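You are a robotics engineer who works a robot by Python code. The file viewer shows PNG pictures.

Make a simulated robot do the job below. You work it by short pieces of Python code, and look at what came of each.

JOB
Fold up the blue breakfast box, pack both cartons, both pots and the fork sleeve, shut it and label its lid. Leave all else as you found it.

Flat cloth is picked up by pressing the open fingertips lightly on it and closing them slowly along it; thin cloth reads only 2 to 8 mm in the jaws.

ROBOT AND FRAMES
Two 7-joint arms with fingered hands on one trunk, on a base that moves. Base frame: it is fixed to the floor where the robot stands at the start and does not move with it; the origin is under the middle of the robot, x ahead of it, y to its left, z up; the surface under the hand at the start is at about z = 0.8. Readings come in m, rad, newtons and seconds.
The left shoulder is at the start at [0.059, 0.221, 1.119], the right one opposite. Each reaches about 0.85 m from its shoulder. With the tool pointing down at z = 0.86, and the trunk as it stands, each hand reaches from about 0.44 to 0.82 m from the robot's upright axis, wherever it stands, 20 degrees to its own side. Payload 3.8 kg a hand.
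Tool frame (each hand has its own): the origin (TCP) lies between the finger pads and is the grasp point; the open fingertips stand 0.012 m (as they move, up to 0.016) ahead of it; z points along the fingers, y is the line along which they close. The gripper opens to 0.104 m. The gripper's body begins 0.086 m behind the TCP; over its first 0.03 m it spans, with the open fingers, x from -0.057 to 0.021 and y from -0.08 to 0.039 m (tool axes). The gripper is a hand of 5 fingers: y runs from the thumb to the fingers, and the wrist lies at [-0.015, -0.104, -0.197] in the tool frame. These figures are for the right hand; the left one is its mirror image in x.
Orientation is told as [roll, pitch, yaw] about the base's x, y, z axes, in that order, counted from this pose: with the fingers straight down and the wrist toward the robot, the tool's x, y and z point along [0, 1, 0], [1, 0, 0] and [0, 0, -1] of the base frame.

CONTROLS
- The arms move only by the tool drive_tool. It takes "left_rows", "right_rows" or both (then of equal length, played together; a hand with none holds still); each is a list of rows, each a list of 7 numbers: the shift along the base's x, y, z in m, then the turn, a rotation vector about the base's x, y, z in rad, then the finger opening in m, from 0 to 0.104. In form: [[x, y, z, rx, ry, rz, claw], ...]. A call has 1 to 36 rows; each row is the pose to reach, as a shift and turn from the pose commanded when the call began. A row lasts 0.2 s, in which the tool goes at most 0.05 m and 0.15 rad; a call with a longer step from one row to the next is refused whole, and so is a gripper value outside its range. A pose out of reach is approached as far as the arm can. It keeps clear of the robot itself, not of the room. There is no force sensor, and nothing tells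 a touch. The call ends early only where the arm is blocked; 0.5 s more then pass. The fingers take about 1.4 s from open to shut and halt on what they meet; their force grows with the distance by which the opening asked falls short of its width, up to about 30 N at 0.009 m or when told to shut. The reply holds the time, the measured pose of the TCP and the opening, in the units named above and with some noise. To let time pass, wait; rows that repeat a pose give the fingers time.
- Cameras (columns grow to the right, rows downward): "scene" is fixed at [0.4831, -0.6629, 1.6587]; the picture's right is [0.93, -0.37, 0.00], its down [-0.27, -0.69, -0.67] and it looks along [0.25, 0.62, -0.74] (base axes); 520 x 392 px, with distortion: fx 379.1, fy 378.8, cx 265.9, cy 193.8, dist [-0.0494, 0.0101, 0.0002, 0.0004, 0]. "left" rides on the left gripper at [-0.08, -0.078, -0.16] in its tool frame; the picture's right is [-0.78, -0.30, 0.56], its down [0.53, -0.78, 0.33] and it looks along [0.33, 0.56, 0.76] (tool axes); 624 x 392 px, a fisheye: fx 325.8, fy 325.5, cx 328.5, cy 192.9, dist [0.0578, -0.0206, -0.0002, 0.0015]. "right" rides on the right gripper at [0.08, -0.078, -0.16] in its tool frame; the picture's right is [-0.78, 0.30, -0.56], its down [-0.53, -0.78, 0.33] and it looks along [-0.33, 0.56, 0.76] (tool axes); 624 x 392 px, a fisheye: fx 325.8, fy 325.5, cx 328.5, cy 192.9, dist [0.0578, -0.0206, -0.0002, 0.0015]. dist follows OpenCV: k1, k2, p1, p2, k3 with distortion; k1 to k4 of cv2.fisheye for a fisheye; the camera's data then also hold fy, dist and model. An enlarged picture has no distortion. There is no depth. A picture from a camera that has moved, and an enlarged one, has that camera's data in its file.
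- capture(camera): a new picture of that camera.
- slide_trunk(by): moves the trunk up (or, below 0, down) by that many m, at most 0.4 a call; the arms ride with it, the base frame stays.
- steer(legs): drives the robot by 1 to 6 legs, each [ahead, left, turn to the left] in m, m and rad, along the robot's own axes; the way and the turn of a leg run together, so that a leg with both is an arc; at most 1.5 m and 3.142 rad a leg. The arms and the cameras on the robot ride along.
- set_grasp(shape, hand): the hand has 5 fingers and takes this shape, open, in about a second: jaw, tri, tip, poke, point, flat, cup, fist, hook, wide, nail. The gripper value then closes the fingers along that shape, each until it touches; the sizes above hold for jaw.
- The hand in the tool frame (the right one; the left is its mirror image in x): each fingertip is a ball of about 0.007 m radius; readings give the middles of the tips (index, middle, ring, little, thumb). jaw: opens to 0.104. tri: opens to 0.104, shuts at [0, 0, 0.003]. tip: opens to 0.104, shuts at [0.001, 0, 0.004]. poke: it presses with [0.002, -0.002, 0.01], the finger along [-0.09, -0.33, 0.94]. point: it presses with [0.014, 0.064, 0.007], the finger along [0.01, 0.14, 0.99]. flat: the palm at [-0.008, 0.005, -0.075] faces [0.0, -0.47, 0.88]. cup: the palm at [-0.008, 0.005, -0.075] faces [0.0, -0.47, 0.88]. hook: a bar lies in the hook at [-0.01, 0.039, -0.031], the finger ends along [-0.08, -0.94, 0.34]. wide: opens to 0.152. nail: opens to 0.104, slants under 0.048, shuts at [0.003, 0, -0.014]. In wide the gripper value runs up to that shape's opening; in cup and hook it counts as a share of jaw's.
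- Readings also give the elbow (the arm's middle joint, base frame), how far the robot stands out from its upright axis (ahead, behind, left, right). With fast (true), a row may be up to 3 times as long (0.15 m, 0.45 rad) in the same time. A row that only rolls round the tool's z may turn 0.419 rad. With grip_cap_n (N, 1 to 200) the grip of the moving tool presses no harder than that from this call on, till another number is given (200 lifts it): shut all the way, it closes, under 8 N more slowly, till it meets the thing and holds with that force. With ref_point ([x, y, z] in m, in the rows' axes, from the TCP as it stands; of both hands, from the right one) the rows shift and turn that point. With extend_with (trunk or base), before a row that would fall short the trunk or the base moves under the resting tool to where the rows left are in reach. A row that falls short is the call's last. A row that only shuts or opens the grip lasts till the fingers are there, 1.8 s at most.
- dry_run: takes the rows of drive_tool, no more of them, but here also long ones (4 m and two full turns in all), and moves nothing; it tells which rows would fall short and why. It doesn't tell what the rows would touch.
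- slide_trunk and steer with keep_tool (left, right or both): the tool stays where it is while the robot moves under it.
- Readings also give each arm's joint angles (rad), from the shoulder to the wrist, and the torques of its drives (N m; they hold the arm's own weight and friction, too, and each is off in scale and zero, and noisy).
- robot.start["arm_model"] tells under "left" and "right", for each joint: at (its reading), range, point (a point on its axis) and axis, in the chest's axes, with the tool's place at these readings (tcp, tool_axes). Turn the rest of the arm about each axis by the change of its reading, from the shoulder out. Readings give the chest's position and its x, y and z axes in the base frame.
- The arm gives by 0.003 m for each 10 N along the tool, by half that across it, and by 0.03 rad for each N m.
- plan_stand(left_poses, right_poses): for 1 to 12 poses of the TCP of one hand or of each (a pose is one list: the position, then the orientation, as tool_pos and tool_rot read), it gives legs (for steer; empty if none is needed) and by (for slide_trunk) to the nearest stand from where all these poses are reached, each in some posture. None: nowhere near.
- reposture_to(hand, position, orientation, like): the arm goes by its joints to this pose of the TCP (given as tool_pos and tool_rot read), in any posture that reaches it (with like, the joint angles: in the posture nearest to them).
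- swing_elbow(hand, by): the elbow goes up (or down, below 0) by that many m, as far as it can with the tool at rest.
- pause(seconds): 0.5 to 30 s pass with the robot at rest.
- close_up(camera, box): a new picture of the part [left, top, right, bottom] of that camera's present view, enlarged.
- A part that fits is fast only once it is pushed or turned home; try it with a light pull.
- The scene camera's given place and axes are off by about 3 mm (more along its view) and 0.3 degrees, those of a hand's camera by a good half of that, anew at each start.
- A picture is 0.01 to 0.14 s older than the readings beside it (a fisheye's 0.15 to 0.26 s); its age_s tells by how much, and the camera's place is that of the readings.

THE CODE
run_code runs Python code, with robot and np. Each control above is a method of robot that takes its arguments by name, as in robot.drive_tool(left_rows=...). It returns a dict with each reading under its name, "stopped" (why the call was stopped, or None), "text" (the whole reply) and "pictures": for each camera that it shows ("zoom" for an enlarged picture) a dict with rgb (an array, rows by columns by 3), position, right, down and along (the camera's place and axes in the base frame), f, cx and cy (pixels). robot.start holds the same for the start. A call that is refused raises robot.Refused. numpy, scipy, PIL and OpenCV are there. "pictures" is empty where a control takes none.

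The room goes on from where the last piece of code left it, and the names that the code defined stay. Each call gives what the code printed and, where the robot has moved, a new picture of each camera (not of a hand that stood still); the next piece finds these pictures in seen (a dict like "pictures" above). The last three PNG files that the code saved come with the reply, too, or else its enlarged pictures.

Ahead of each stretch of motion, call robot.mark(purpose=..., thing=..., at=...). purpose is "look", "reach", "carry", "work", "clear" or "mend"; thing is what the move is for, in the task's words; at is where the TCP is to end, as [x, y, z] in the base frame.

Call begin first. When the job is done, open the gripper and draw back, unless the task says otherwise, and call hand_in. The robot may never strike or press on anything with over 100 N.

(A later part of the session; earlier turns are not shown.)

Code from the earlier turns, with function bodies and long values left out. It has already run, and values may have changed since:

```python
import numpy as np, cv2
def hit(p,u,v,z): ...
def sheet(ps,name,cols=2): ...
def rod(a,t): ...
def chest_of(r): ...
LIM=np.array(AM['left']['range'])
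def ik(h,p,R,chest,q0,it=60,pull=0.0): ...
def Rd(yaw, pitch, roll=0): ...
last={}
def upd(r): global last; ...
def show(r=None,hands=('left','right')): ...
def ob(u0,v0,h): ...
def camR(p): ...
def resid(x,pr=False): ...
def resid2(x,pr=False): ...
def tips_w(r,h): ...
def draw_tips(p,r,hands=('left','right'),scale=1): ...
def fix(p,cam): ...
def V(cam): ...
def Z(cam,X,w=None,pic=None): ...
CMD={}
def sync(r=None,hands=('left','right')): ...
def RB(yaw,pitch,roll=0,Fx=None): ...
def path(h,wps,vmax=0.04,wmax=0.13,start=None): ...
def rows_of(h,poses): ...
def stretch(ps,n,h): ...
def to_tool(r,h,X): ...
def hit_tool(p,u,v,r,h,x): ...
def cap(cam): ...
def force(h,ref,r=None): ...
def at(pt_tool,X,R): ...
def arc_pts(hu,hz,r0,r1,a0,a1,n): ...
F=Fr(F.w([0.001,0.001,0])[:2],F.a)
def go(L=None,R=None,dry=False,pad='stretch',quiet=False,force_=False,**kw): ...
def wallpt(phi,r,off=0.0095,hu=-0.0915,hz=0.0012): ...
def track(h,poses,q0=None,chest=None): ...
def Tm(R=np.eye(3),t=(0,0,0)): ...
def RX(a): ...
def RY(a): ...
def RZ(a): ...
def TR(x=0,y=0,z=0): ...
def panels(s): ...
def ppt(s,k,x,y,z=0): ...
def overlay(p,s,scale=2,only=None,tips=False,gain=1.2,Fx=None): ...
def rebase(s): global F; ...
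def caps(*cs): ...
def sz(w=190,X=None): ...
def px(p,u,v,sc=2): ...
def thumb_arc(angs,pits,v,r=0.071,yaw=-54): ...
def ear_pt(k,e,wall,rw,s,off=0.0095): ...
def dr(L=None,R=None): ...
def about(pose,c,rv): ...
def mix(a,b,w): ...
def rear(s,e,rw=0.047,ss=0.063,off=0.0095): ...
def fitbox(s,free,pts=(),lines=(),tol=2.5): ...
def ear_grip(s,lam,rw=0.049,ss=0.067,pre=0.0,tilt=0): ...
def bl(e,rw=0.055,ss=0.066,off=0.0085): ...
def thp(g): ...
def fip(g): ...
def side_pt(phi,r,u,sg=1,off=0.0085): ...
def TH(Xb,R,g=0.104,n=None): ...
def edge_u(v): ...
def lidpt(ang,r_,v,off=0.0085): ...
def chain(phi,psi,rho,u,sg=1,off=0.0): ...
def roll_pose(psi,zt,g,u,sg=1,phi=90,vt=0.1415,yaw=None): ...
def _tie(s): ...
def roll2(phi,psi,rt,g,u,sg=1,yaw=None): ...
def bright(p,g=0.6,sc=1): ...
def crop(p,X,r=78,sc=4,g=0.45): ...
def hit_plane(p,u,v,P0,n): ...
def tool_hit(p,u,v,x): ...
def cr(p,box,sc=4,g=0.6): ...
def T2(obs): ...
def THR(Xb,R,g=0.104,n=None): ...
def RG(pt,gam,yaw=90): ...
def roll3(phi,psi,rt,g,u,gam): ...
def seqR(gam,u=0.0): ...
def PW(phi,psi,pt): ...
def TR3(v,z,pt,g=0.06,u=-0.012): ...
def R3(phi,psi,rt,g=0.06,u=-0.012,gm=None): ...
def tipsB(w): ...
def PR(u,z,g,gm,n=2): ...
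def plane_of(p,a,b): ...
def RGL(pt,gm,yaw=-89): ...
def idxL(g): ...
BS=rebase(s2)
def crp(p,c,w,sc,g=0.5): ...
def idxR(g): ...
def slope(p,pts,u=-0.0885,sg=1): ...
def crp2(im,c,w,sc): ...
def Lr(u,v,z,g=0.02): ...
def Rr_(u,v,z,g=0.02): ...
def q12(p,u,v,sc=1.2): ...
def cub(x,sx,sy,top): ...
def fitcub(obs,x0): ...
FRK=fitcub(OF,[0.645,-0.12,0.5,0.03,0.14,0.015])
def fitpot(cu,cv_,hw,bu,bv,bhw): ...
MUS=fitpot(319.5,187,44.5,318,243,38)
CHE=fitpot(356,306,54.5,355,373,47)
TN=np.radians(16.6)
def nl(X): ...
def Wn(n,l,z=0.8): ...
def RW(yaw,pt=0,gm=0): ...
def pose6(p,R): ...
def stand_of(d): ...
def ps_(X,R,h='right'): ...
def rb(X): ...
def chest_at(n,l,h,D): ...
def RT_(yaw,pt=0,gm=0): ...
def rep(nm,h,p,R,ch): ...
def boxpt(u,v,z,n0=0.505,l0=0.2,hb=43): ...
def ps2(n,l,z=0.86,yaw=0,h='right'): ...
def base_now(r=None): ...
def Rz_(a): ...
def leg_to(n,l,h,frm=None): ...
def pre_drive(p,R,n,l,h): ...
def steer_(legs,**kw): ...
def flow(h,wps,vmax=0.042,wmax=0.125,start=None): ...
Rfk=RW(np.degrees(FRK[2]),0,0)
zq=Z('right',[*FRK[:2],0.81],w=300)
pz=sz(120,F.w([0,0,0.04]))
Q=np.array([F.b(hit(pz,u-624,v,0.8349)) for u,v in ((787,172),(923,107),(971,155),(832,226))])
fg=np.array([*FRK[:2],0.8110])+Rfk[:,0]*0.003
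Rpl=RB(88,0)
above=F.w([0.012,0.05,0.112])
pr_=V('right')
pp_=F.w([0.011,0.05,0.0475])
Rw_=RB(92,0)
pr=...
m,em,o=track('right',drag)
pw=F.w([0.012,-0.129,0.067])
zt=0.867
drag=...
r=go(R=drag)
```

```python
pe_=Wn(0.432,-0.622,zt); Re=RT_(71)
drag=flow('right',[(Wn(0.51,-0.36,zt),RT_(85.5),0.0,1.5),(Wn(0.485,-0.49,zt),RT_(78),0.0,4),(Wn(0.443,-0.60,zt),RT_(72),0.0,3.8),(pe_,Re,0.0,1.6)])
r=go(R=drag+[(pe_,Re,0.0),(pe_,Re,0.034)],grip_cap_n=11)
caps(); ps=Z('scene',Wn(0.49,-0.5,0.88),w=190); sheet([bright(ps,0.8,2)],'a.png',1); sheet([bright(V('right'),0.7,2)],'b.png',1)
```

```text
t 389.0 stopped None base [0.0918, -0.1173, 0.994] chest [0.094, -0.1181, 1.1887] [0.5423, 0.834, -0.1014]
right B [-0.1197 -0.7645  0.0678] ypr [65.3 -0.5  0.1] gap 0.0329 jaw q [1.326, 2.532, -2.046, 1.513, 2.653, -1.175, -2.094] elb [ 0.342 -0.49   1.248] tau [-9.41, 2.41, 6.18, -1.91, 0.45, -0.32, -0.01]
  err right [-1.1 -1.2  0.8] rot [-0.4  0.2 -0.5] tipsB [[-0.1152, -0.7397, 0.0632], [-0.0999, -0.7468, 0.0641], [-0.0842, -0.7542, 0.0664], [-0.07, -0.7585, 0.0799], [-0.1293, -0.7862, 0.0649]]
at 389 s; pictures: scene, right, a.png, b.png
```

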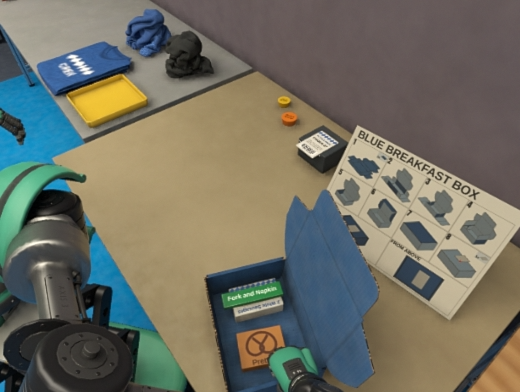

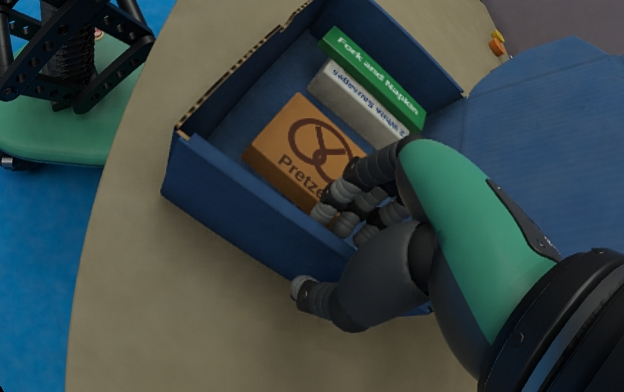

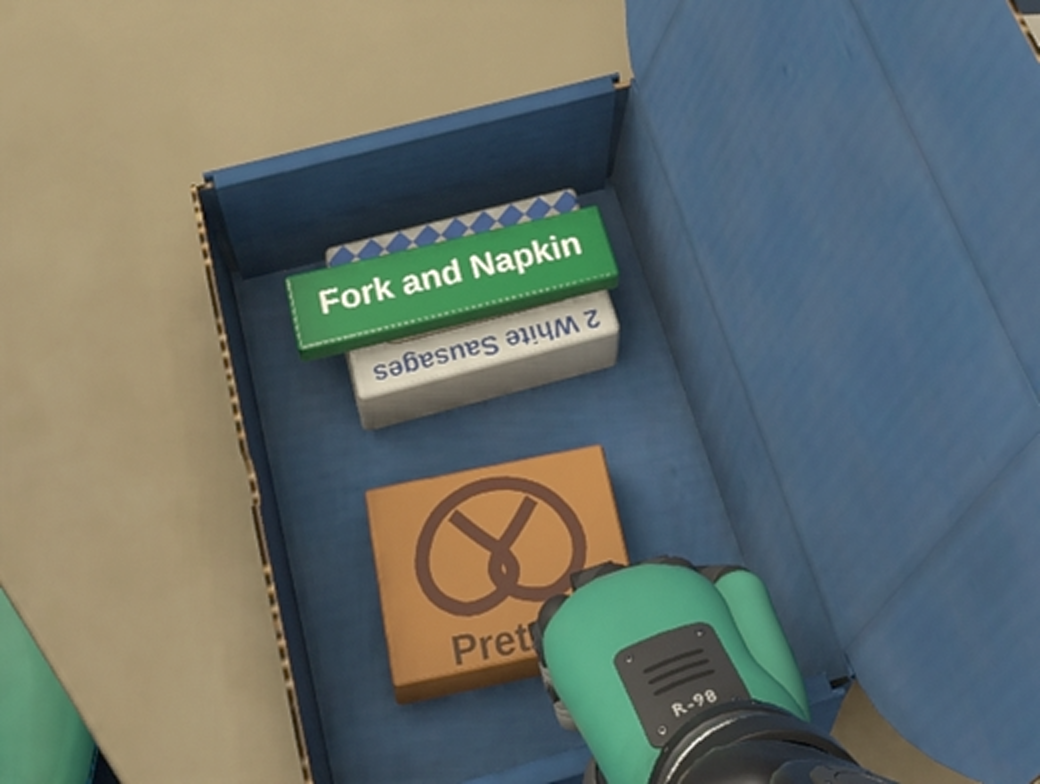

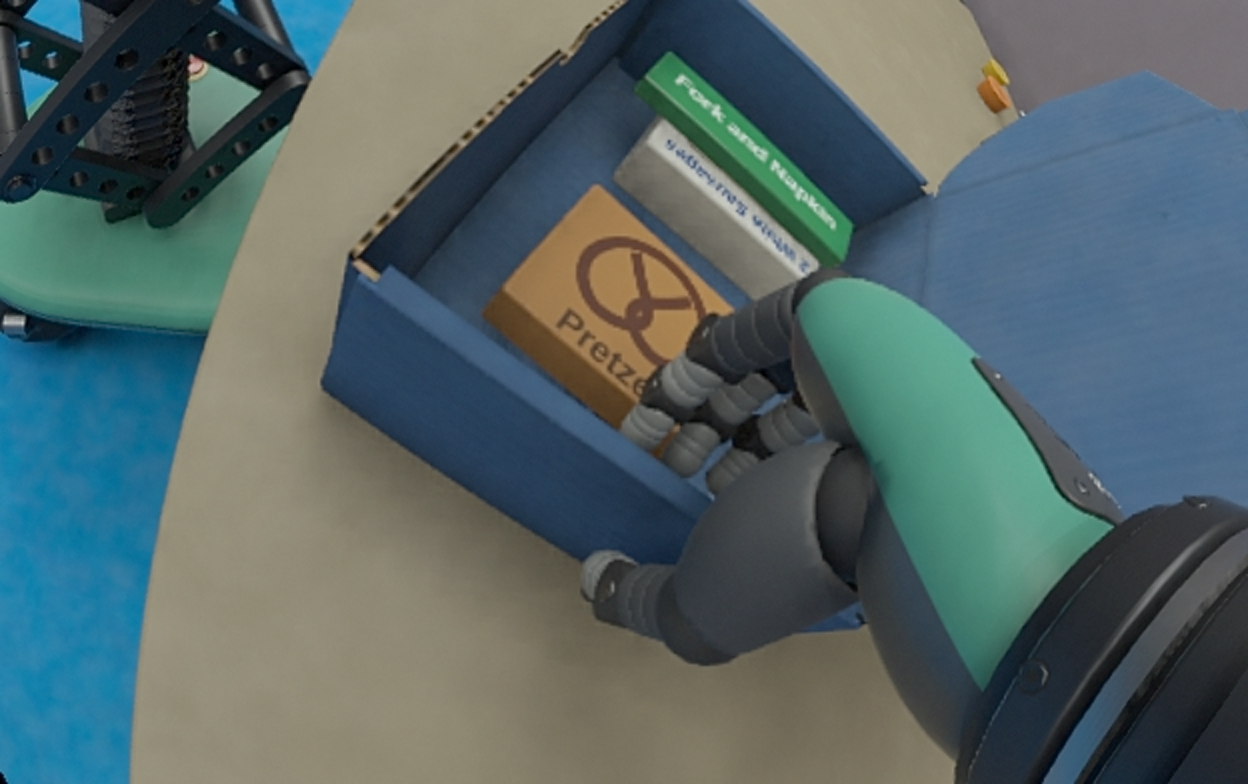

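```python
pr_=V('right'); c0=F.b(Wn(0.47,-0.5))
s=dict(BS); s.update(du=c0[0],dv=c0[1],yaw=-24+16.6-np.degrees(F.a))
pts=[px(ps,194,187)+('f',0.0822,-0.1305),px(ps,632,80)+('b',0.084,0.1305),px(ps,848,683)+('b',0.084,-0.1305),
     px(pr_,351,257)+('f',0.0822,0.1305),px(pr_,322,388)+('base',-0.0915,-0.134),px(pr_,934,191)+('b',0.084,0.1305),px(V('scene'),328*2+1,189*2)+('t',0.078,0.097)]
s2=fitbox(s,['du','dv','yaw','f','b','lid'],pts[:-1]+[px(ps,1012,2)+('lid',0.18,0.1225)][:0],tol=3) if False else fitbox(s,['du','dv','yaw','f','b'],pts[:-1],tol=3)
BS=rebase(s2); print(nl(F.c),np.degrees(F.a-TN))
pz=Z('scene',Wn(0.53,-0.5,0.93),w=250); sheet([overlay(pz,BS)],'a.png',1)
Q=np.array([F.b(hit(*px(ps,u,v),0.8275)) for u,v in ((366,492),(602,446),(396,684))]); print(Q.round(4))
Q=np.array([F.b(hit(*px(ps,u,v),0.8463)) for u,v in ((286,278),(598,207),(618,273),(301,346))]); print(Q.round(4))
def RTL(yaw,pt=0,gm=0): return RW(yaw+16.6,pt,-gm)
for (n_,l_,h_,D) in ((0.122,0.03,-80,-0.12),(0.13,0.03,-88,-0.12),(0.13,0.05,-88,-0.15),(0.122,0.03,-80,-0.06)):
    ch=chest_at(n_,l_,h_,D); print((n_,l_,h_,D))
    for gm,yw in ((22,-25),(30,-30),(38,-35)):
        rep(' che%d'%gm,'left',[*CHE[:2],0.814],RTL(yw-8,5,gm),ch); rep(' mus%d'%gm,'left',[*MUS[:2],0.813],RTL(yw,5,gm),ch)
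    rep(' place','left',F.w([-0.02,-0.048,0.04]),RGL(5,30,-90),ch)
```

```text
{'du': np.float64(-0.065), 'dv': np.float64(-0.6466), 'yaw': np.float64(-28.1), 'f': np.float64(85.4), 'b': np.float64(86.5)} rms mm 1.17
[ 0.47482569 -0.50098301] -22.932968133058893
[[-0.0538  0.0032  0.0275]
 [ 0.0456 -0.0036  0.0275]
 [-0.0585 -0.0731  0.0275]]
[[-0.0679  0.0961  0.0463]
 [ 0.0723  0.0936  0.0463]
 [ 0.0716  0.0608  0.0463]
 [-0.0677  0.0637  0.0463]]
(0.122, 0.03, -80, -0.12)
 che22 ok m=0.89 [-0.08  0.9   1.45  1.1   0.51 -1.12 -0.62] elb [0.59 0.08] 0.9 wr [0.9  0.07] 0.99
 mus22 FAIL 0.005 [ 2.1   1.74 -2.42  0.19  2.36 -0.62 -0.86] elb [0.64 0.06] 1.02 wr [0.95 0.15] 0.99
 che30 ok m=0.96 [-0.13  0.84  1.42  1.19  0.5  -1.05 -0.68] elb [0.58 0.09] 0.89 wr [0.89 0.06] 0.98
 mus30 ok m=0.46 [ 1.64  1.84 -2.09  0.5   2.27 -0.43 -0.77] elb [0.63 0.1 ] 1.05 wr [0.95 0.14] 0.98
 che38 ok m=1.01 [-0.07  0.76  1.41  1.27  0.43 -0.99 -0.82] elb [0.56 0.08] 0.87 wr [0.88 0.06] 0.97
 mus38 ok m=0.67 [-0.29  1.79 -1.51  0.7   1.5   0.36  1.14] elb [0.64 0.02] 1.08 wr [0.93 0.13] 0.97
 place ok m=0.54 [ 0.75  0.52 -0.38  1.97  0.32 -1.4  -0.2 ] elb [ 0.51 -0.13] 0.84 wr [ 0.41 -0.39] 1.01
(0.13, 0.03, -88, -0.12)
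 che22 ok m=0.79 [-0.14  0.85  1.78  1.06  0.43 -1.15 -0.78] elb [0.59 0.04] 0.9 wr [0.9  0.07] 0.99
 mus22 FAIL 0.013 [-0.78  1.16  1.91  0.27  0.94 -0.75 -0.87] elb [0.63 0.05] 1.02 wr [0.95 0.14] 0.99
 che30 ok m=0.84 [-0.15  0.78  1.73  1.16  0.44 -1.09 -0.86] elb [0.58 0.04] 0.88 wr [0.89 0.06] 0.98
 mus30 ok m=0.16 [-0.68  1.38 -2.17  0.19  2.01  0.65  1.83] elb [0.63 0.04] 1.02 wr [0.95 0.14] 0.98
 che38 ok m=0.90 [-0.23  0.7   1.66  1.25  0.49 -0.99 -0.9 ] elb [0.56 0.06] 0.87 wr [0.88 0.06] 0.97
 mus38 ok m=0.56 [-0.57  1.6  -1.78  0.59  1.93  0.56  1.24] elb [ 0.65 -0.01] 1.05 wr [0.93 0.13] 0.97
 place ok m=0.41 [-0.69  2.04  0.71  2.1   0.7  -0.88  0.8 ] elb [ 0.61 -0.16] 1.13 wr [ 0.41 -0.39] 1.01
(0.13, 0.05, -88, -0.15)
 che22 ok m=0.79 [-0.36  0.86  1.72  1.1   0.62 -1.15 -0.6 ] elb [0.59 0.08] 0.89 wr [0.9  0.07] 0.99
 mus22 FAIL 0.007 [-0.8   1.4  -2.36  0.19  2.27  0.8   2.06] elb [0.64 0.05] 1.01 wr [0.95 0.15] 0.99
 che30 ok m=0.85 [-0.3   0.8   1.69  1.2   0.55 -1.11 -0.71] elb [0.58 0.08] 0.87 wr [0.89 0.06] 0.98
 mus30 ok m=0.43 [-0.59  1.57 -2.    0.47  1.89  0.7   1.68] elb [0.64 0.01] 1.01 wr [0.95 0.14] 0.98
 che38 ok m=0.88 [-0.14  0.75  1.69  1.29  0.43 -1.08 -0.91] elb [0.57 0.06] 0.85 wr [0.88 0.06] 0.97
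 mus38 ok m=0.65 [-0.4   1.    1.91  0.7   0.51 -0.83 -0.99] elb [0.61 0.07] 0.93 wr [0.93 0.13] 0.97
 place ok m=0.45 [-0.65  2.03  0.8   2.07  0.82 -0.91  0.68] elb [ 0.61 -0.15] 1.09 wr [ 0.41 -0.39] 1.01
(0.122, 0.03, -80, -0.06)
 che22 ok m=0.97 [ 0.    0.83  1.38  1.01  0.42 -0.99 -0.67] elb [0.58 0.07] 0.95 wr [0.9  0.07] 0.99
 mus22 FAIL 0.013 [-0.53  1.35  0.26  0.19  2.21 -0.51 -0.84] elb [0.63 0.07] 1.06 wr [0.94 0.14] 0.99
 che30 ok m=1.06 [-0.04  0.77  1.34  1.1   0.4  -0.92 -0.74] elb [0.57 0.08] 0.93 wr [0.89 0.06] 0.98
 mus30 FAIL 0.003 [-0.18  1.44 -1.13  0.19  0.27  0.4   1.99] elb [0.63 0.07] 1.05 wr [0.94 0.14] 0.98
 che38 ok m=1.09 [ 0.07  0.69  1.38  1.17  0.31 -0.87 -0.94] elb [0.55 0.06] 0.91 wr [0.88 0.06] 0.97
 mus38 ok m=0.48 [ 0.06  1.59 -1.57  0.52  1.04  0.21  1.28] elb [0.64 0.06] 1.1 wr [0.93 0.13] 0.97
 place ok m=0.67 [ 0.58  0.45 -0.37  1.85  0.23 -1.23 -0.26] elb [ 0.49 -0.1 ] 0.88 wr [ 0.41 -0.39] 1.01
at 389 s; pictures: a.png
```

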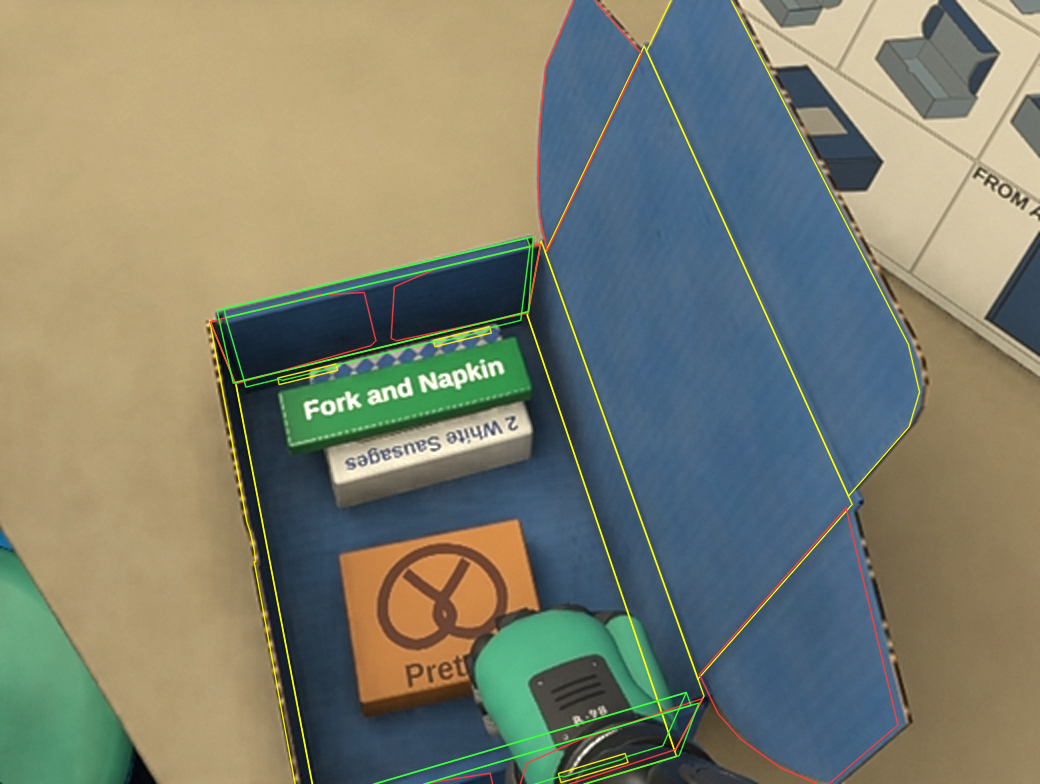

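```python
print([F.b(hit(*px(ps,u,v),0.8349)).round(4) for u,v in ((327,250),(575,188),(617,318),(360,398))])
for gm,yw in ((30,-30),(38,-35),(45,-40)):
    d=robot.plan_stand(left_poses=[pose6([*MUS[:2],0.813],RTL(yw,5,gm)),pose6(F.w([-0.02,-0.048,0.04]),RGL(5,gm,-90))])
    print(gm,(stand_of(d),d['by']) if d.get('legs') is not None else None)
caps(); bx,by_,bh=last['robot x, y, heading']
za=fix(robot.close_up(camera='right',box=[0,0,130,130])['pictures']['zoom'],'right')
zb=fix(robot.close_up(camera='left',box=[430,100,624,392])['pictures']['zoom'],'left')
sheet([bright(za,0.7),bright(zb,0.7)],'a.png'); print(last['stands out'])
```

```text
[array([-0.0477,  0.1105,  0.0349]), array([0.0671, 0.1114, 0.0349]), array([0.0671, 0.0461, 0.0349]), array([-0.048 ,  0.0399,  0.0349])]
30 None
38 None
45 None
[0.481, 0.363, 0.578, 0.724]
at 389 s; pictures: scene, a.png
```

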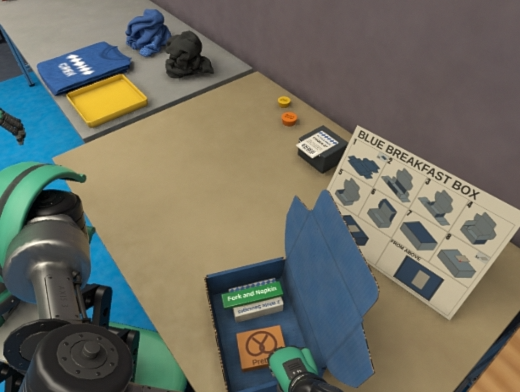

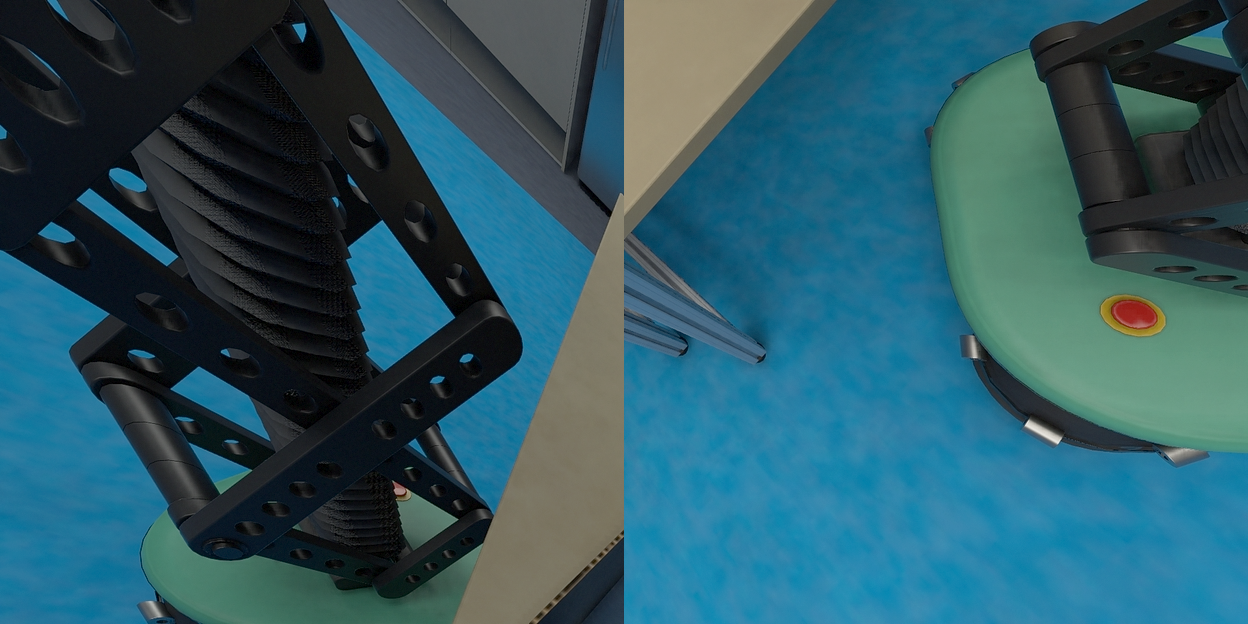

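```python
for z_ in (0.06,0.12,0.17):
    print(z_,[rb(hit(zb,u-624,v,z_))[:2].round(3).tolist() for u,v in ((926,135),(938,220),(960,345),(1035,442),(1180,466),(1240,452))])
    print('   rear',[rb(hit(za,u,v,z_))[:2].round(3).tolist() for u,v in ((140,555),(138,605),(165,510))],[rb(hit(*px(V('right'),u,v),z_))[:2].round(3).tolist() for u,v in ((12,338),(100,328),(205,334))])
print('leg',nl(hit(zb,760-624,362,0.0)),nl(hit(zb,760-624,350,0.0)))
for X in ([*MUS[:2],0.813],[*CHE[:2],0.813]):
  for gm,yw in ((38,-35),(45,-40)):
    d=robot.plan_stand(left_poses=[pose6(X,RTL(yw,5,gm))])
    print(gm,(stand_of(d),d['by']) if d.get('legs') is not None else None)
```

```text
0.06 [[0.217, -0.235], [0.22, -0.059], [0.218, 0.158], [0.154, 0.285], [0.025, 0.283], [-0.026, 0.255]]
   rear [[-0.311, 0.177], [-0.345, 0.076], [-0.253, 0.274]] [[-0.281, -0.067], [-0.148, -0.112], [-0.004, -0.187]]
0.12 [[0.222, -0.204], [0.224, -0.039], [0.223, 0.166], [0.162, 0.286], [0.041, 0.284], [-0.007, 0.258]]
   rear [[-0.3, 0.13], [-0.332, 0.035], [-0.246, 0.22]] [[-0.272, -0.099], [-0.147, -0.141], [-0.012, -0.212]]
0.17 [[0.226, -0.179], [0.228, -0.021], [0.227, 0.173], [0.169, 0.287], [0.054, 0.285], [0.008, 0.26]]
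   rear [[-0.291, 0.091], [-0.321, 0.001], [-0.239, 0.176]] [[-0.264, -0.126], [-0.146, -0.165], [-0.018, -0.232]]
leg [0.31550915 0.37447339] [0.33084048 0.35605442]
38 None
45 None
38 ((array([ 0.112, -0.09 ]), np.float64(-49.7)), -0.1)
45 ((array([ 0.112, -0.09 ]), np.float64(-49.7)), -0.1)
at 389 s; pictures: scene
```

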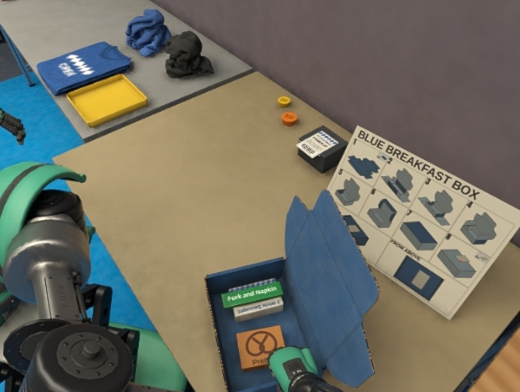

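```python
P0b,a0=base_now(); Q0=Rz_(a0); hd=np.degrees(a0)
Rpark=P0b+Q0@np.array([0.33,-0.45,1.07]); RRpark=Rd(hd+25,10)
pr=flow('right',[(pe_+[0,0,0.05],Re,0.036,1.6),(Wn(0.43,-0.56,0.99),RT_(69,3),0.045),(Rpark,RRpark,0.06)])
Lpre=P0b+Q0@np.array([0.33,0.56,1.05]); RLpre=RW(hd+35,5,-30)
pl=flow('left',[(P0b+Q0@np.array([0.43,0.40,1.0]),RW(hd-20,5,-12),0.07),(Lpre,RLpre,0.08)])
print(len(pl),len(pr),nl(Rpark)); go(L=pl,R=pr,dry=True)
for h,P in (('left',pl),('right',pr)):
    m,em,o=track(h,P); print(m,em,o[-1][0].round(2),o[-1][2][3].round(2))
def sweep(legs,pts,frm=None):
    P,a=frm or base_now(); out=[]
    for A,Lf,t in legs:
        for s_ in np.linspace(0,1,21)[1:]:
            tt=t*s_; M=np.array([[np.sin(tt),-(1-np.cos(tt))],[1-np.cos(tt),np.sin(tt)]])/t if abs(t)>1e-6 else np.eye(2)*s_
            Pp=P+Rz_(a)@np.r_[M@[A,Lf],0]; out.append(nl((Rz_(a+tt)@np.c_[np.array(pts),np.zeros(len(pts))].T).T+Pp))
        P,a=Pp,a+t
    return np.array(out)
S4=(0.118,0.04,-70)
for legs in ([leg_to(*S4)],):
    tr=sweep(legs,[(0.075,0.14),(0.075,-0.14),(-0.075,0.14),(-0.075,-0.14)]); print(legs,'trunk max normal',tr[:,:,0].max(1).round(3))
    tr=sweep(legs,[(0,0),(0.33,0.56),(0.33,-0.45)]); print(tr[::4].round(2).tolist())
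```

```text
15 14 [ 0.59731627 -0.26790488]
dry 15 rows: left hand would fall short: row 8 (row 8: joint 2, 7 at its end (1 is at the shoulder); short by 0.02 m and 0.122 rad; another posture of the arm reaches the last pose; with extend_with the robot looks for a place from which the rows are in reach)
right hand would fall short: row 3, 4, 5, 6, 7, 8, 9, 10, 11, 12, 13, 14, 15 (row 3: joint 2, 5 at its end (1 is at the shoulder); short by 0.026 m and 0.017 rad; another posture of the arm reaches the last pose; with extend_with the robot looks for a place from which the rows are in reach)
left fingertips at the last pose, as now bent (base frame): [[-0.196, 0.498, 1.044], [-0.211, 0.497, 1.053], [-0.222, 0.495, 1.064], [-0.229, 0.495, 1.082], [-0
0.020000000000000018 0.15136669931270352 [ 0.06  2.55 -0.92  1.97 -0.59  0.05  2.98] [-0.21  0.16  1.41]
0.020000000000000018 0.15655281977479552 [ 2.19  2.19 -1.67  2.15  1.86 -1.27 -0.46] [ 0.45 -0.45  1.11]
[[0.01843862461670202, 0.22165307071977727, -1.926005820564972]] trunk max normal [0.19  0.177 0.164 0.151 0.138 0.125 0.112 0.118 0.133 0.148 0.163 0.178
 0.192 0.206 0.22  0.233 0.245 0.256 0.266 0.275]
[[[0.05, -0.13], [-0.0, 0.52], [0.58, -0.31]], [[0.03, -0.09], [0.23, 0.53], [0.46, -0.45]], [[0.04, -0.04], [0.45, 0.46], [0.29, -0.54]], [[0.06, -0.0], [0.63, 0.3], [0.1, -0.56]], [[0.09, 0.03], [0.73, 0.1], [-0.08, -0.51]]]
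at 389 s; pictures: scene
```

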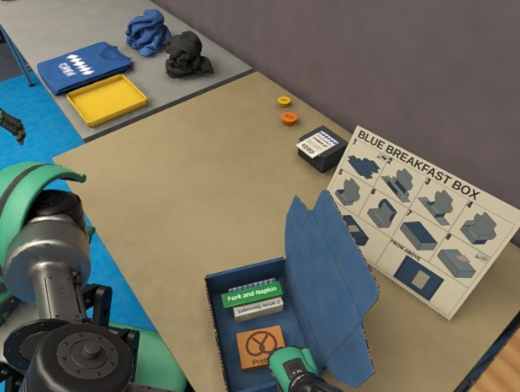

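```python
ch4=chest_at(*S4,-0.12)
Rc=RTL(-40,4,26); Rm=RTL(-36,5,34)
pc_=np.array([*CHE[:2],0.815]); pm_=np.array([*MUS[:2],0.814])
start=(Wn(0.757,-0.078,0.93),RTL(-35,5,26),0.08)
def transfer(R_pick,gm,pk,uv):
    Rp_=RGL(5,gm,-90)
    return [(pk+[0,0,0.04],R_pick,0.08),(pk,R_pick,0.08),(pk+[0,0,0.04],R_pick,0.04),(Wn(0.80,-0.06,0.90),RTL(-62,5,gm),0.04),(Wn(0.60,-0.28,0.925),RTL(-98,5,gm),0.04),(F.w([uv[0],0.04,0.125]),Rp_,0.04),(F.w([uv[0],uv[1],0.09]),Rp_,0.04),(F.w([uv[0],uv[1],0.042]),Rp_,0.04),(F.w([uv[0],uv[1],0.10]),Rp_,0.07),(F.w([uv[0],0.06,0.125]),Rp_,0.07),(Wn(0.60,-0.28,0.925),RTL(-98,5,gm),0.07),(Wn(0.82,-0.02,0.90),RTL(-58,5,gm),0.075)]
full=flow('left',transfer(Rc,26,pc_,(-0.03,-0.04))+transfer(Rm,34,pm_,(0.022,-0.04))[:9],start=start)
res=[]
rng=np.random.default_rng(0)
for k in range(60):
    s0=rng.uniform(LIM[:,0],LIM[:,1]); q,e,P=ik('left',start[0],start[1],ch4,s0,pull=0.3)
    if e>1e-3 or any(np.abs(q-x[0]).max()<0.35 for x in res): continue
    m,em,o=track('left',full,q0=q,chest=ch4); res.append((q,m,em,min(x[2][3][2] for x in o),P[3]))
for q,m,em,ez,E in sorted(res,key=lambda x:(round(x[2],3),-x[1])): print(q.round(2),'m %.2f err %.4f minelbow %.3f'%(m,em,ez),nl(E).round(2),E[2].round(2))
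```

```text
[ 1.21  2.26 -1.    2.37  1.02 -1.22  0.91] m 0.02 err 0.0149 minelbow 0.935 [0.54 0.25] 1.16
[-0.69  1.01  1.29  2.37  0.7  -1.71  0.5 ] m 0.02 err 0.0145 minelbow 0.854 [0.56 0.23] 0.97
[ 0.77  2.52 -0.81  2.37  1.12 -0.89  1.12] m 0.02 err 0.0149 minelbow 0.934 [0.5 0.2] 1.26
[ 2.51  2.14 -1.89  2.37  0.68 -1.73  0.47] m 0.02 err 0.0149 minelbow 0.935 [0.56 0.22] 0.96
[ 1.96  2.11 -1.49  2.37  0.84 -1.54  0.67] m 0.02 err 0.0149 minelbow 0.935 [0.56 0.25] 1.04
[-0.12  0.83  0.94  2.37  0.44 -1.9   0.2 ] m 0.02 err 0.0145 minelbow 0.854 [0.55 0.17] 0.88
[ 1.54  2.16 -1.2   2.37 -2.2   1.38 -2.34] m 0.02 err 0.0421 minelbow 1.097 [0.55 0.25] 1.1
[ 1.12  2.3  -0.95  2.37 -2.1   1.16 -2.19] m 0.02 err 0.0421 minelbow 1.097 [0.53 0.24] 1.18
[ 0.76  2.52 -0.81  2.37 -2.02  0.89 -2.02] m 0.02 err 0.0421 minelbow 1.097 [0.5 0.2] 1.26
[ 2.13  2.11 -1.62  2.37 -2.35  1.6  -2.53] m 0.02 err 0.0421 minelbow 1.035 [0.56 0.24] 1.02
[ 2.65 -0.38  1.98  2.37 -1.14 -0.5  -1.97] m 0.02 err 0.0682 minelbow 0.811 [ 0.34 -0.17] 1.26
[ 0.99 -0.08  0.89  2.37 -0.67 -1.74 -1.02] m 0.02 err 0.0682 minelbow 0.811 [ 0.42 -0.16] 0.85
[ 1.4  -0.34  1.11  2.37  2.23  1.43  1.81] m 0.02 err 0.1460 minelbow 0.967 [ 0.37 -0.23] 0.95
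[ 2.94 -0.23  2.16  2.37  2.23  0.25  0.76] m 0.02 err 0.1460 minelbow 1.059 [ 0.36 -0.1 ] 1.31
[ 1.01 -0.1   0.9   2.37  2.46  1.72  2.1 ] m 0.02 err 0.1460 minelbow 0.891 [ 0.42 -0.16] 0.86
[ 2.67 -0.37  1.99  2.37  2.01  0.48  1.16] m 0.02 err 0.1460 minelbow 1.059 [ 0.34 -0.17] 1.26
at 389 s; pictures: none, as the robot has not moved
```

```python
def to_box(gm,g,uv):
    Rp_=RGL(5,gm,-90)
    return [(Wn(0.86,-0.04,0.905),RTL(-68,5,gm),g),(F.w([0.055,0.37,0.12]),RGL(5,gm,-78),g),(F.w([0.008,0.22,0.125]),Rp_,g),(F.w([uv[0],0.03,0.118]),Rp_,g)]
def transfer(R_pick,gm,pk,uv):
    Rp_=RGL(5,gm,-90); tb=to_box(gm,0.04,uv)
    return [(pk+[0,0,0.04],R_pick,0.08),(pk,R_pick,0.08),(pk+[0,0,0.04],R_pick,0.04)]+tb+[(F.w([uv[0],uv[1],0.09]),Rp_,0.04),(F.w([uv[0],uv[1],0.042]),Rp_,0.04),(F.w([uv[0],uv[1],0.10]),Rp_,0.07)]+tb[::-1]
start=(Wn(0.82,-0.03,0.93),RTL(-50,5,26),0.08)
full=flow('left',transfer(Rc,26,pc_,(-0.03,-0.04))+transfer(Rm,34,pm_,(0.022,-0.04))[:10],start=start)
res=[]
for k in range(60):
    s0=rng.uniform(LIM[:,0],LIM[:,1]); q,e,P=ik('left',start[0],start[1],ch4,s0,pull=0.3)
    if e>1e-3 or any(np.abs(q-x[0]).max()<0.35 for x in res): continue
    m,em,o=track('left',full,q0=q,chest=ch4); res.append((q,m,em,min(x[2][3][2] for x in o),P[3],o))
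for q,m,em,ez,E,o in sorted(res,key=lambda x:(round(x[2],3),-x[1]))[:8]: print(q.round(2),'m %.2f err %.4f minelbow %.3f'%(m,em,ez),nl(E).round(2),E[2].round(2))
q,m,em,ez,E,o=sorted(res,key=lambda x:(round(x[2],3),-x[1]))[0]
for i in range(0,len(o),4): print(i,o[i][0].round(2),round(o[i][1],4),nl(o[i][2][3]).round(2),o[i][2][3][2].round(2),nl(full[i][0]).round(2))
```

```text
[ 0.24  0.58  1.11  2.19 -2.71  1.81  2.6 ] m 0.02 err 0.0093 minelbow 0.845 [0.53 0.09] 0.83
[-0.5   0.8   1.34  2.19  0.83 -1.49 -0.11] m 0.02 err 0.0092 minelbow 0.863 [0.53 0.23] 0.92
[ 0.65  0.4   1.08  2.19  0.09 -1.91 -0.91] m 0.02 err 0.0092 minelbow 0.822 [ 0.52 -0.02] 0.82
[-0.15  0.72  1.21  2.19 -2.47  1.65  2.86] m 0.02 err 0.0093 minelbow 0.849 [0.53 0.18] 0.86
[ 1.33  2.41 -1.22  2.19  1.18 -0.78  0.37] m 0.02 err 0.0095 minelbow 0.965 [0.5  0.28] 1.16
[ 2.31  2.31 -1.64  2.19  0.94 -1.32  0.03] m 0.02 err 0.0095 minelbow 0.965 [0.52 0.27] 0.97
[ 1.72  2.33 -1.37  2.19  1.1  -1.01  0.23] m 0.02 err 0.0095 minelbow 0.965 [0.51 0.29] 1.08
[ 2.95  2.41 -1.92  2.19 -2.44  1.63  2.89] m 0.02 err 0.0203 minelbow 0.849 [0.53 0.19] 0.87
0 [ 0.18  0.68  1.15  2.02 -2.65  1.71  2.6 ] 0.0 [0.54 0.12] 0.85 [ 0.86 -0.01]
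4 [ 0.02  0.97  1.16  1.42 -2.51  1.33  2.57] 0.0 [0.59 0.15] 0.91 [1.   0.04]
8 [-0.06  1.05  1.05  1.16 -2.45  1.09  2.63] 0.0 [0.59 0.15] 0.93 [1.04 0.06]
12 [-0.14  1.05  1.14  1.24 -2.35  1.14  2.55] 0.0 [0.59 0.17] 0.94 [1.02 0.05]
16 [-0.23  0.83  1.25  1.77 -2.23  1.36  2.52] 0.0 [0.55 0.19] 0.89 [ 0.91 -0.01]
20 [-0.25  0.72  1.24  2.11 -2.09  1.47  2.52] 0.0 [0.52 0.2 ] 0.87 [ 0.81 -0.07]
24 [-0.27  0.73  1.15  2.32 -1.95  1.48  2.55] 0.0 [0.52 0.2 ] 0.87 [ 0.72 -0.14]
28 [-0.21  0.89  0.92  2.42 -1.93  1.41  2.68] 0.0 [0.56 0.18] 0.9 [ 0.64 -0.22]
32 [ 0.1   1.22  0.42  2.38 -1.97  1.22  2.94] 0.0 [0.62 0.12] 0.96 [ 0.57 -0.31]
36 [ 0.8   0.67 -0.25  2.23 -2.43  1.6   2.92] 0.0 [ 0.57 -0.04] 0.87 [ 0.5 -0.4]
40 [ 1.01  0.37 -0.49  1.89 -2.68  1.55  2.9 ] 0.0 [ 0.51 -0.12] 0.87 [ 0.44 -0.5 ]
44 [ 0.96  0.31 -0.52  1.79 -2.76  1.44  2.89] 0.0 [ 0.49 -0.12] 0.86 [ 0.43 -0.53]
48 [ 0.92  0.45 -0.37  2.07 -2.61  1.63  2.88] 0.0 [ 0.53 -0.09] 0.86 [ 0.46 -0.45]
52 [ 0.64  0.64 -0.01  2.31 -2.38  1.67  2.8 ] 0.0 [ 0.56 -0.01] 0.85 [ 0.52 -0.36]
56 [ 0.26  0.74  0.51  2.41 -2.13  1.63  2.67] 0.0 [0.56 0.09] 0.85 [ 0.59 -0.27]
60 [-0.05  0.7   0.95  2.38 -1.99  1.59  2.53] 0.0 [0.53 0.15] 0.85 [ 0.67 -0.18]
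64 [-0.2   0.7   1.17  2.24 -2.04  1.52  2.51] 0.0 [0.52 0.19] 0.86 [ 0.76 -0.11]
68 [-0.23  0.75  1.25  1.99 -2.16  1.44  2.52] 0.0 [0.53 0.19] 0.88 [ 0.85 -0.05]
72 [-0.24  0.87  1.3   1.61 -2.26  1.3   2.42] 0.0 [0.55 0.19] 0.9 [0.95 0.04]
76 [-0.25  1.11  1.27  1.05 -2.28  1.02  2.34] 0.0 [0.6  0.18] 0.96 [1.06 0.12]
80 [-0.24  1.22  1.01  0.75 -2.25  0.75  2.51] 0.0 [0.61 0.16] 0.98 [1.09 0.15]
84 [-0.34  1.18  1.21  0.91 -2.24  0.87  2.4 ] 0.0 [0.6  0.17] 0.98 [1.08 0.14]
88 [-0.36  0.91  1.31  1.5  -2.28  1.12  2.44] 0.0 [0.56 0.2 ] 0.92 [0.99 0.07]
92 [-0.29  0.73  1.25  1.98 -2.3   1.31  2.51] 0.0 [0.52 0.2 ] 0.88 [ 0.88 -0.02]
96 [-0.25  0.65  1.18  2.25 -2.19  1.41  2.48] 0.0 [0.51 0.2 ] 0.86 [ 0.79 -0.09]
100 [-0.23  0.66  1.07  2.44 -2.08  1.44  2.49] 0.0 [0.51 0.19] 0.86 [ 0.7  -0.16]
104 [-0.1   0.86  0.76  2.49 -2.11  1.41  2.68] 0.0093 [0.56 0.16] 0.88 [ 0.61 -0.24]
108 [ 0.4   1.    0.11  2.41 -2.28  1.38  2.89] 0.0 [0.6  0.08] 0.91 [ 0.56 -0.33]
112 [ 0.86  0.63 -0.33  2.11 -2.58  1.51  2.82] 0.0 [ 0.56 -0.05] 0.87 [ 0.52 -0.44]
116 [ 1.05  0.38 -0.55  1.73 -2.77  1.37  2.83] 0.0 [ 0.52 -0.13] 0.88 [ 0.48 -0.55]
120 [ 1.07  0.37 -0.54  1.72 -2.77  1.39  2.82] 0.0 [ 0.51 -0.13] 0.88 [ 0.48 -0.55]
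at 389 s; pictures: none, as the robot has not moved
```

```python
qL_like=[1.33,2.41,-1.22,2.19,1.18,-0.78,0.37]
for pt1,yaw2,pt2,tgt in ((14,60,35,(0.40,-0.47,1.05)),(20,50,45,(0.40,-0.47,1.05)),(14,40,30,(0.42,-0.5,1.04)),(20,70,50,(0.42,-0.42,1.04))):
    pr=flow('right',[(pe_+[0,0,0.035],RT_(69,pt1),0.036,2),(Wn(0.42,-0.56,0.96),RT_((69+yaw2)/2,(pt1+pt2)/2+4),0.045),(Wn(*tgt),RT_(yaw2,pt2),0.06)])
    m,em,o=track('right',pr); print(len(pr),round(m,2),round(em,4),o[-1][0].round(2),nl(o[-1][2][3]).round(2),o[-1][2][3][2].round(2),nl(o[-1][2][5]).round(2)); go(R=pr,dry=True)
```

```text
8 0.02 0.1469 [ 1.6   2.55 -1.73  1.66  2.84 -1.52 -1.65] [ 0.18 -0.57] 1.2 [ 0.49 -0.66]
dry 8 rows: right hand would fall short: row 3, 4, 5, 6, 7, 8 (row 3: joint 2, 5 at its end (1 is at the shoulder); short by 0.008 m and 0.035 rad; another posture of the arm reaches the last pose; with extend_with the robot looks for a place from which the rows are in reach)
right fingertips at the last pose, as now bent (base frame): [[0.517, -0.314, 1.061], [0.534, -0.318, 1.061], [0.549, -0.324, 1.063], [0.563, -0.333, 1.075], [0.514, -0.355, 1.034]]
9 0.02 0.1829 [ 1.78  2.55 -1.74  1.6   2.84 -1.49 -1.59] [ 0.18 -0.57] 1.16 [ 0.49 -0.67]
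dry 9 rows: right hand would fall short: row 4, 5, 6, 7, 8, 9 (row 4: joint 2, 5 at its end (1 is at the shoulder); short by 0.012 m and 0.052 rad; another posture of the arm reaches the last pose; with extend_with the robot looks for a place from which the rows are in reach)
right fingertips at the last pose, as now bent (base frame): [[0.521, -0.317, 1.064], [0.536, -0.323, 1.064], [0.55, -0.332, 1.066], [0.562, -0.345, 1.077], [0.512, -0.351, 1.031]]
8 0.02 0.1811 [ 1.52  2.55 -1.86  1.62  2.84 -1.3  -1.63] [ 0.18 -0.57] 1.21 [ 0.47 -0.68]
dry 8 rows: right hand would fall short: row 3, 4, 5, 6, 7, 8 (row 3: joint 2, 5 at its end (1 is at the shoulder); short by 0.007 m and 0.035 rad; another posture of the arm reaches the last pose; with extend_with the robot looks for a place from which the rows are in reach)
right fingertips at the last pose, as now bent (base frame): [[0.553, -0.338, 1.049], [0.568, -0.347, 1.049], [0.58, -0.357, 1.051], [0.591, -0.37, 1.063], [0.535, -0.376, 1.026]]
10 0.02 0.1202 [ 1.85  2.55 -1.83  1.72  2.84 -1.57 -1.68] [ 0.18 -0.57] 1.14 [ 0.5  -0.63]
dry 10 rows: right hand would fall short: row 5, 6, 7, 8, 9, 10 (row 5: joint 2, 5 at its end (1 is at the shoulder); short by 0.031 m and 0.105 rad; another posture of the arm reaches the last pose; with extend_with the robot looks for a place from which the rows are in reach)
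right fingertips at the last pose, as now bent (base frame): [[0.518, -0.265, 1.056], [0.535, -0.266, 1.056], [0.551, -0.269, 1.058], [0.566, -0.279, 1.068], [0.522, -0.297, 1.02]]
at 389 s; pictures: scene
```

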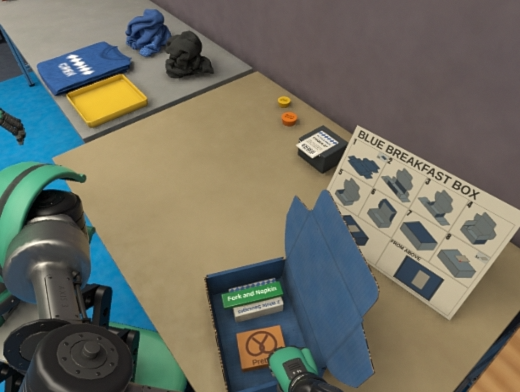

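```python
pr=flow('right',[(pe_+[0,0,0.042],RT_(67,20),0.036,3)])
pA,RA=pre_drive(Wn(0.82,-0.03,1.07),RTL(-50,5,26),*S4)
qq,e,P=ik('left',pA,RA,chest_of(last),qL_like,pull=0.05); print(nl(pA),qq.round(2),e,P[3].round(2))
if go(R=pr,dry=True):
    robot.mark(purpose='clear',thing='blue breakfast box',at=pr[-1][0].tolist())
    r=go(R=pr,grip_cap_n=200)
    robot.mark(purpose='reach',thing='cheese spread pot',at=[float(CHE[0]),float(CHE[1]),0.815])
    ps6=pose6(pA,RA)
    r=upd(robot.reposture_to(hand='left',position=ps6[:3],orientation=ps6[3:],like=qq.tolist()))
    CMD['left']=[pA,RA,CMD['left'][2]]; show(); print(r['text'][:200], (np.array(r['left_tool_pos'])-pA).round(4))
```

```text
[-0.1240534   0.54388435] [ 1.25  2.25 -1.17  2.1   1.15 -0.92  0.37] 4.6014595422054844e-08 [-0.35  0.05  1.26]
dry 3 rows: every row is in reach
t 390.1 stopped None base [0.0918, -0.1173, 0.994] chest [0.094, -0.1182, 1.1887] [0.5423, 0.8341, -0.1013]
right B [ 0.0075 -0.1283  0.1098] ypr [90.  19.5  0.2] gap 0.0352 jaw q [1.511, 2.557, -2.058, 1.276, 2.826, -1.52, -2.138] elb [ 0.329 -0.497  1.208] tau [-10.65, 0.71, 6.52, -1.98, 0.58, -0.37, -0.02]
  err right [-0.2 -0.2  0.8] rot [-0.5  0.2  0.1] tipsB [[0.0013, -0.1033, 0.1146], [0.0187, -0.1028, 0.114], [0.0343, -0.1053, 0.1167], [0.0513, -0.1065, 0.1296], [0.007, -0.1522, 0.099]]
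t 393.4 stopped None base [0.0918, -0.1173, 0.994] chest [0.094, -0.118, 1.1886] [0.5423, 0.834, -0.1015]
left B [-0.9594  0.7296  0.2694] ypr [83.   4.9 25.8] gap 0.0607 jaw q [1.216, 2.264, -1.159, 2.101, 1.162, -0.89, 0.37] elb [-0.352  0.047  1.269] tau [0.08, 2.93, 8.12, -2.48, -0.51, 0.41, -0.08]
right B [ 0.0076 -0.1286  0.1103] ypr [89.8 19.4  0.2] gap 0.0352 jaw q [1.497, 2.552, -2.063, 1.276, 2.84, -1.518, -2.145] elb [ 0.33  -0.496  1.212] tau [-11.15, 1.37, 6.28, -1.41, 0.59, -0.42, -0.07]
t: 393.4
left_tool_pos: [-0.2749, 0.4865, 1.0694]
left_tool_rot: [0.451, -0.085, 1.338]
left_finger_gap: 0.0607
left_shape: jaw
left_fingertips: [[-0.0058, 0.0369, 0.0047], [0.0115, 0.0372, 0.0041], [ [-0.0006  0.0007 -0.0006]
at 393 s; pictures: scene, right, left
```

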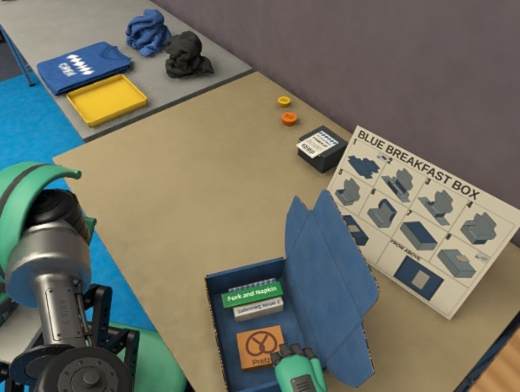

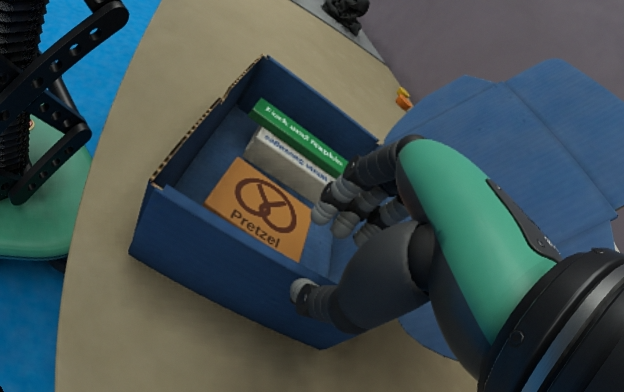

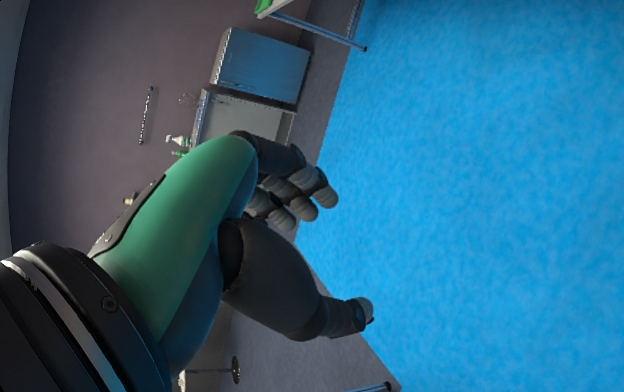

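```python
leg1=leg_to(0.05,0.035,-70)
tr=sweep([leg1],[(0.152,0.138),(0.152,-0.138),(-0.152,0.138),(-0.152,-0.138)]); print(leg1,tr[:,:,0].max())
assert tr[:,:,0].max()<0.265
r=steer_([leg1])
def trunk_(by,**kw):
    z0={h:np.array(last[h+'_tool_pos'])-CMD[h][0] for h in CMD}
    r=upd(robot.slide_trunk(by=by,**kw)); sync(r); show(r); print(r['text'][:120].replace('\n',' ')); return r
sync(); r=trunk_(-0.12)
print(nl(r['left_tool_pos']),r['left_tool_pos'][2],nl(r['right_tool_pos']),r['right_tool_pos'][2],r['trunk travel left (down, up)'])
caps(); za=fix(robot.close_up(camera='scene',box=[0,120,220,340])['pictures']['zoom'],'scene'); sheet([bright(za,0.6,2)],'a.png',1)
```

```text
[-0.05717588855951308, 0.19557356526149475, -1.926005820564972] 0.2498243225210032
stand [0.0516 0.0335] -67.6 None t: 398.5 left_tool_pos: [0.7254, 0.2096, 1.0702] left_tool_r
  left cmd-meas [ 1.  -0.3 -0.2]
  right cmd-meas [ 3.9 -6.   0. ]
t 400.5 stopped None base [0.0398, 0.0469, -0.89] chest [0.0658, 0.0156, 1.0612] [0.6055, -0.7536, -0.2559]
left B [0.066  0.567  0.1515] ypr [-25.1   5.   25.9] gap 0.0607 jaw q [1.127, 2.534, -1.105, 2.168, 1.356, -0.625, 0.346] elb [0.306 0.367 1.208] tau [-0.85, 3.95, 6.72, -3.34, -0.44, 0.53, -0.09]
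right B [-1.0523 -0.0832 -0.0113] ypr [-18.4  18.9   0.5] gap 0.0352 jaw q [1.625, 2.564, -2.086, 1.173, 2.861, -1.627, -2.206] elb [-0.367 -0.09   1.086] tau [-11.35, 0.95, 5.69, -2.33, 0.51, -0.38, -0.07]
t: 400.5 left_tool_pos: [0.7263, 0.2118, 0.9515] left_tool_rot: [0.452, -0.088, -0.549] left_finger_gap: 0.0607 left_sha
[ 0.75653848 -0.00452274] 0.9515 [-0.52673524 -0.16760314] 0.7887 [-0.141, 0.316]
at 401 s; pictures: scene, right, left, a.png
```

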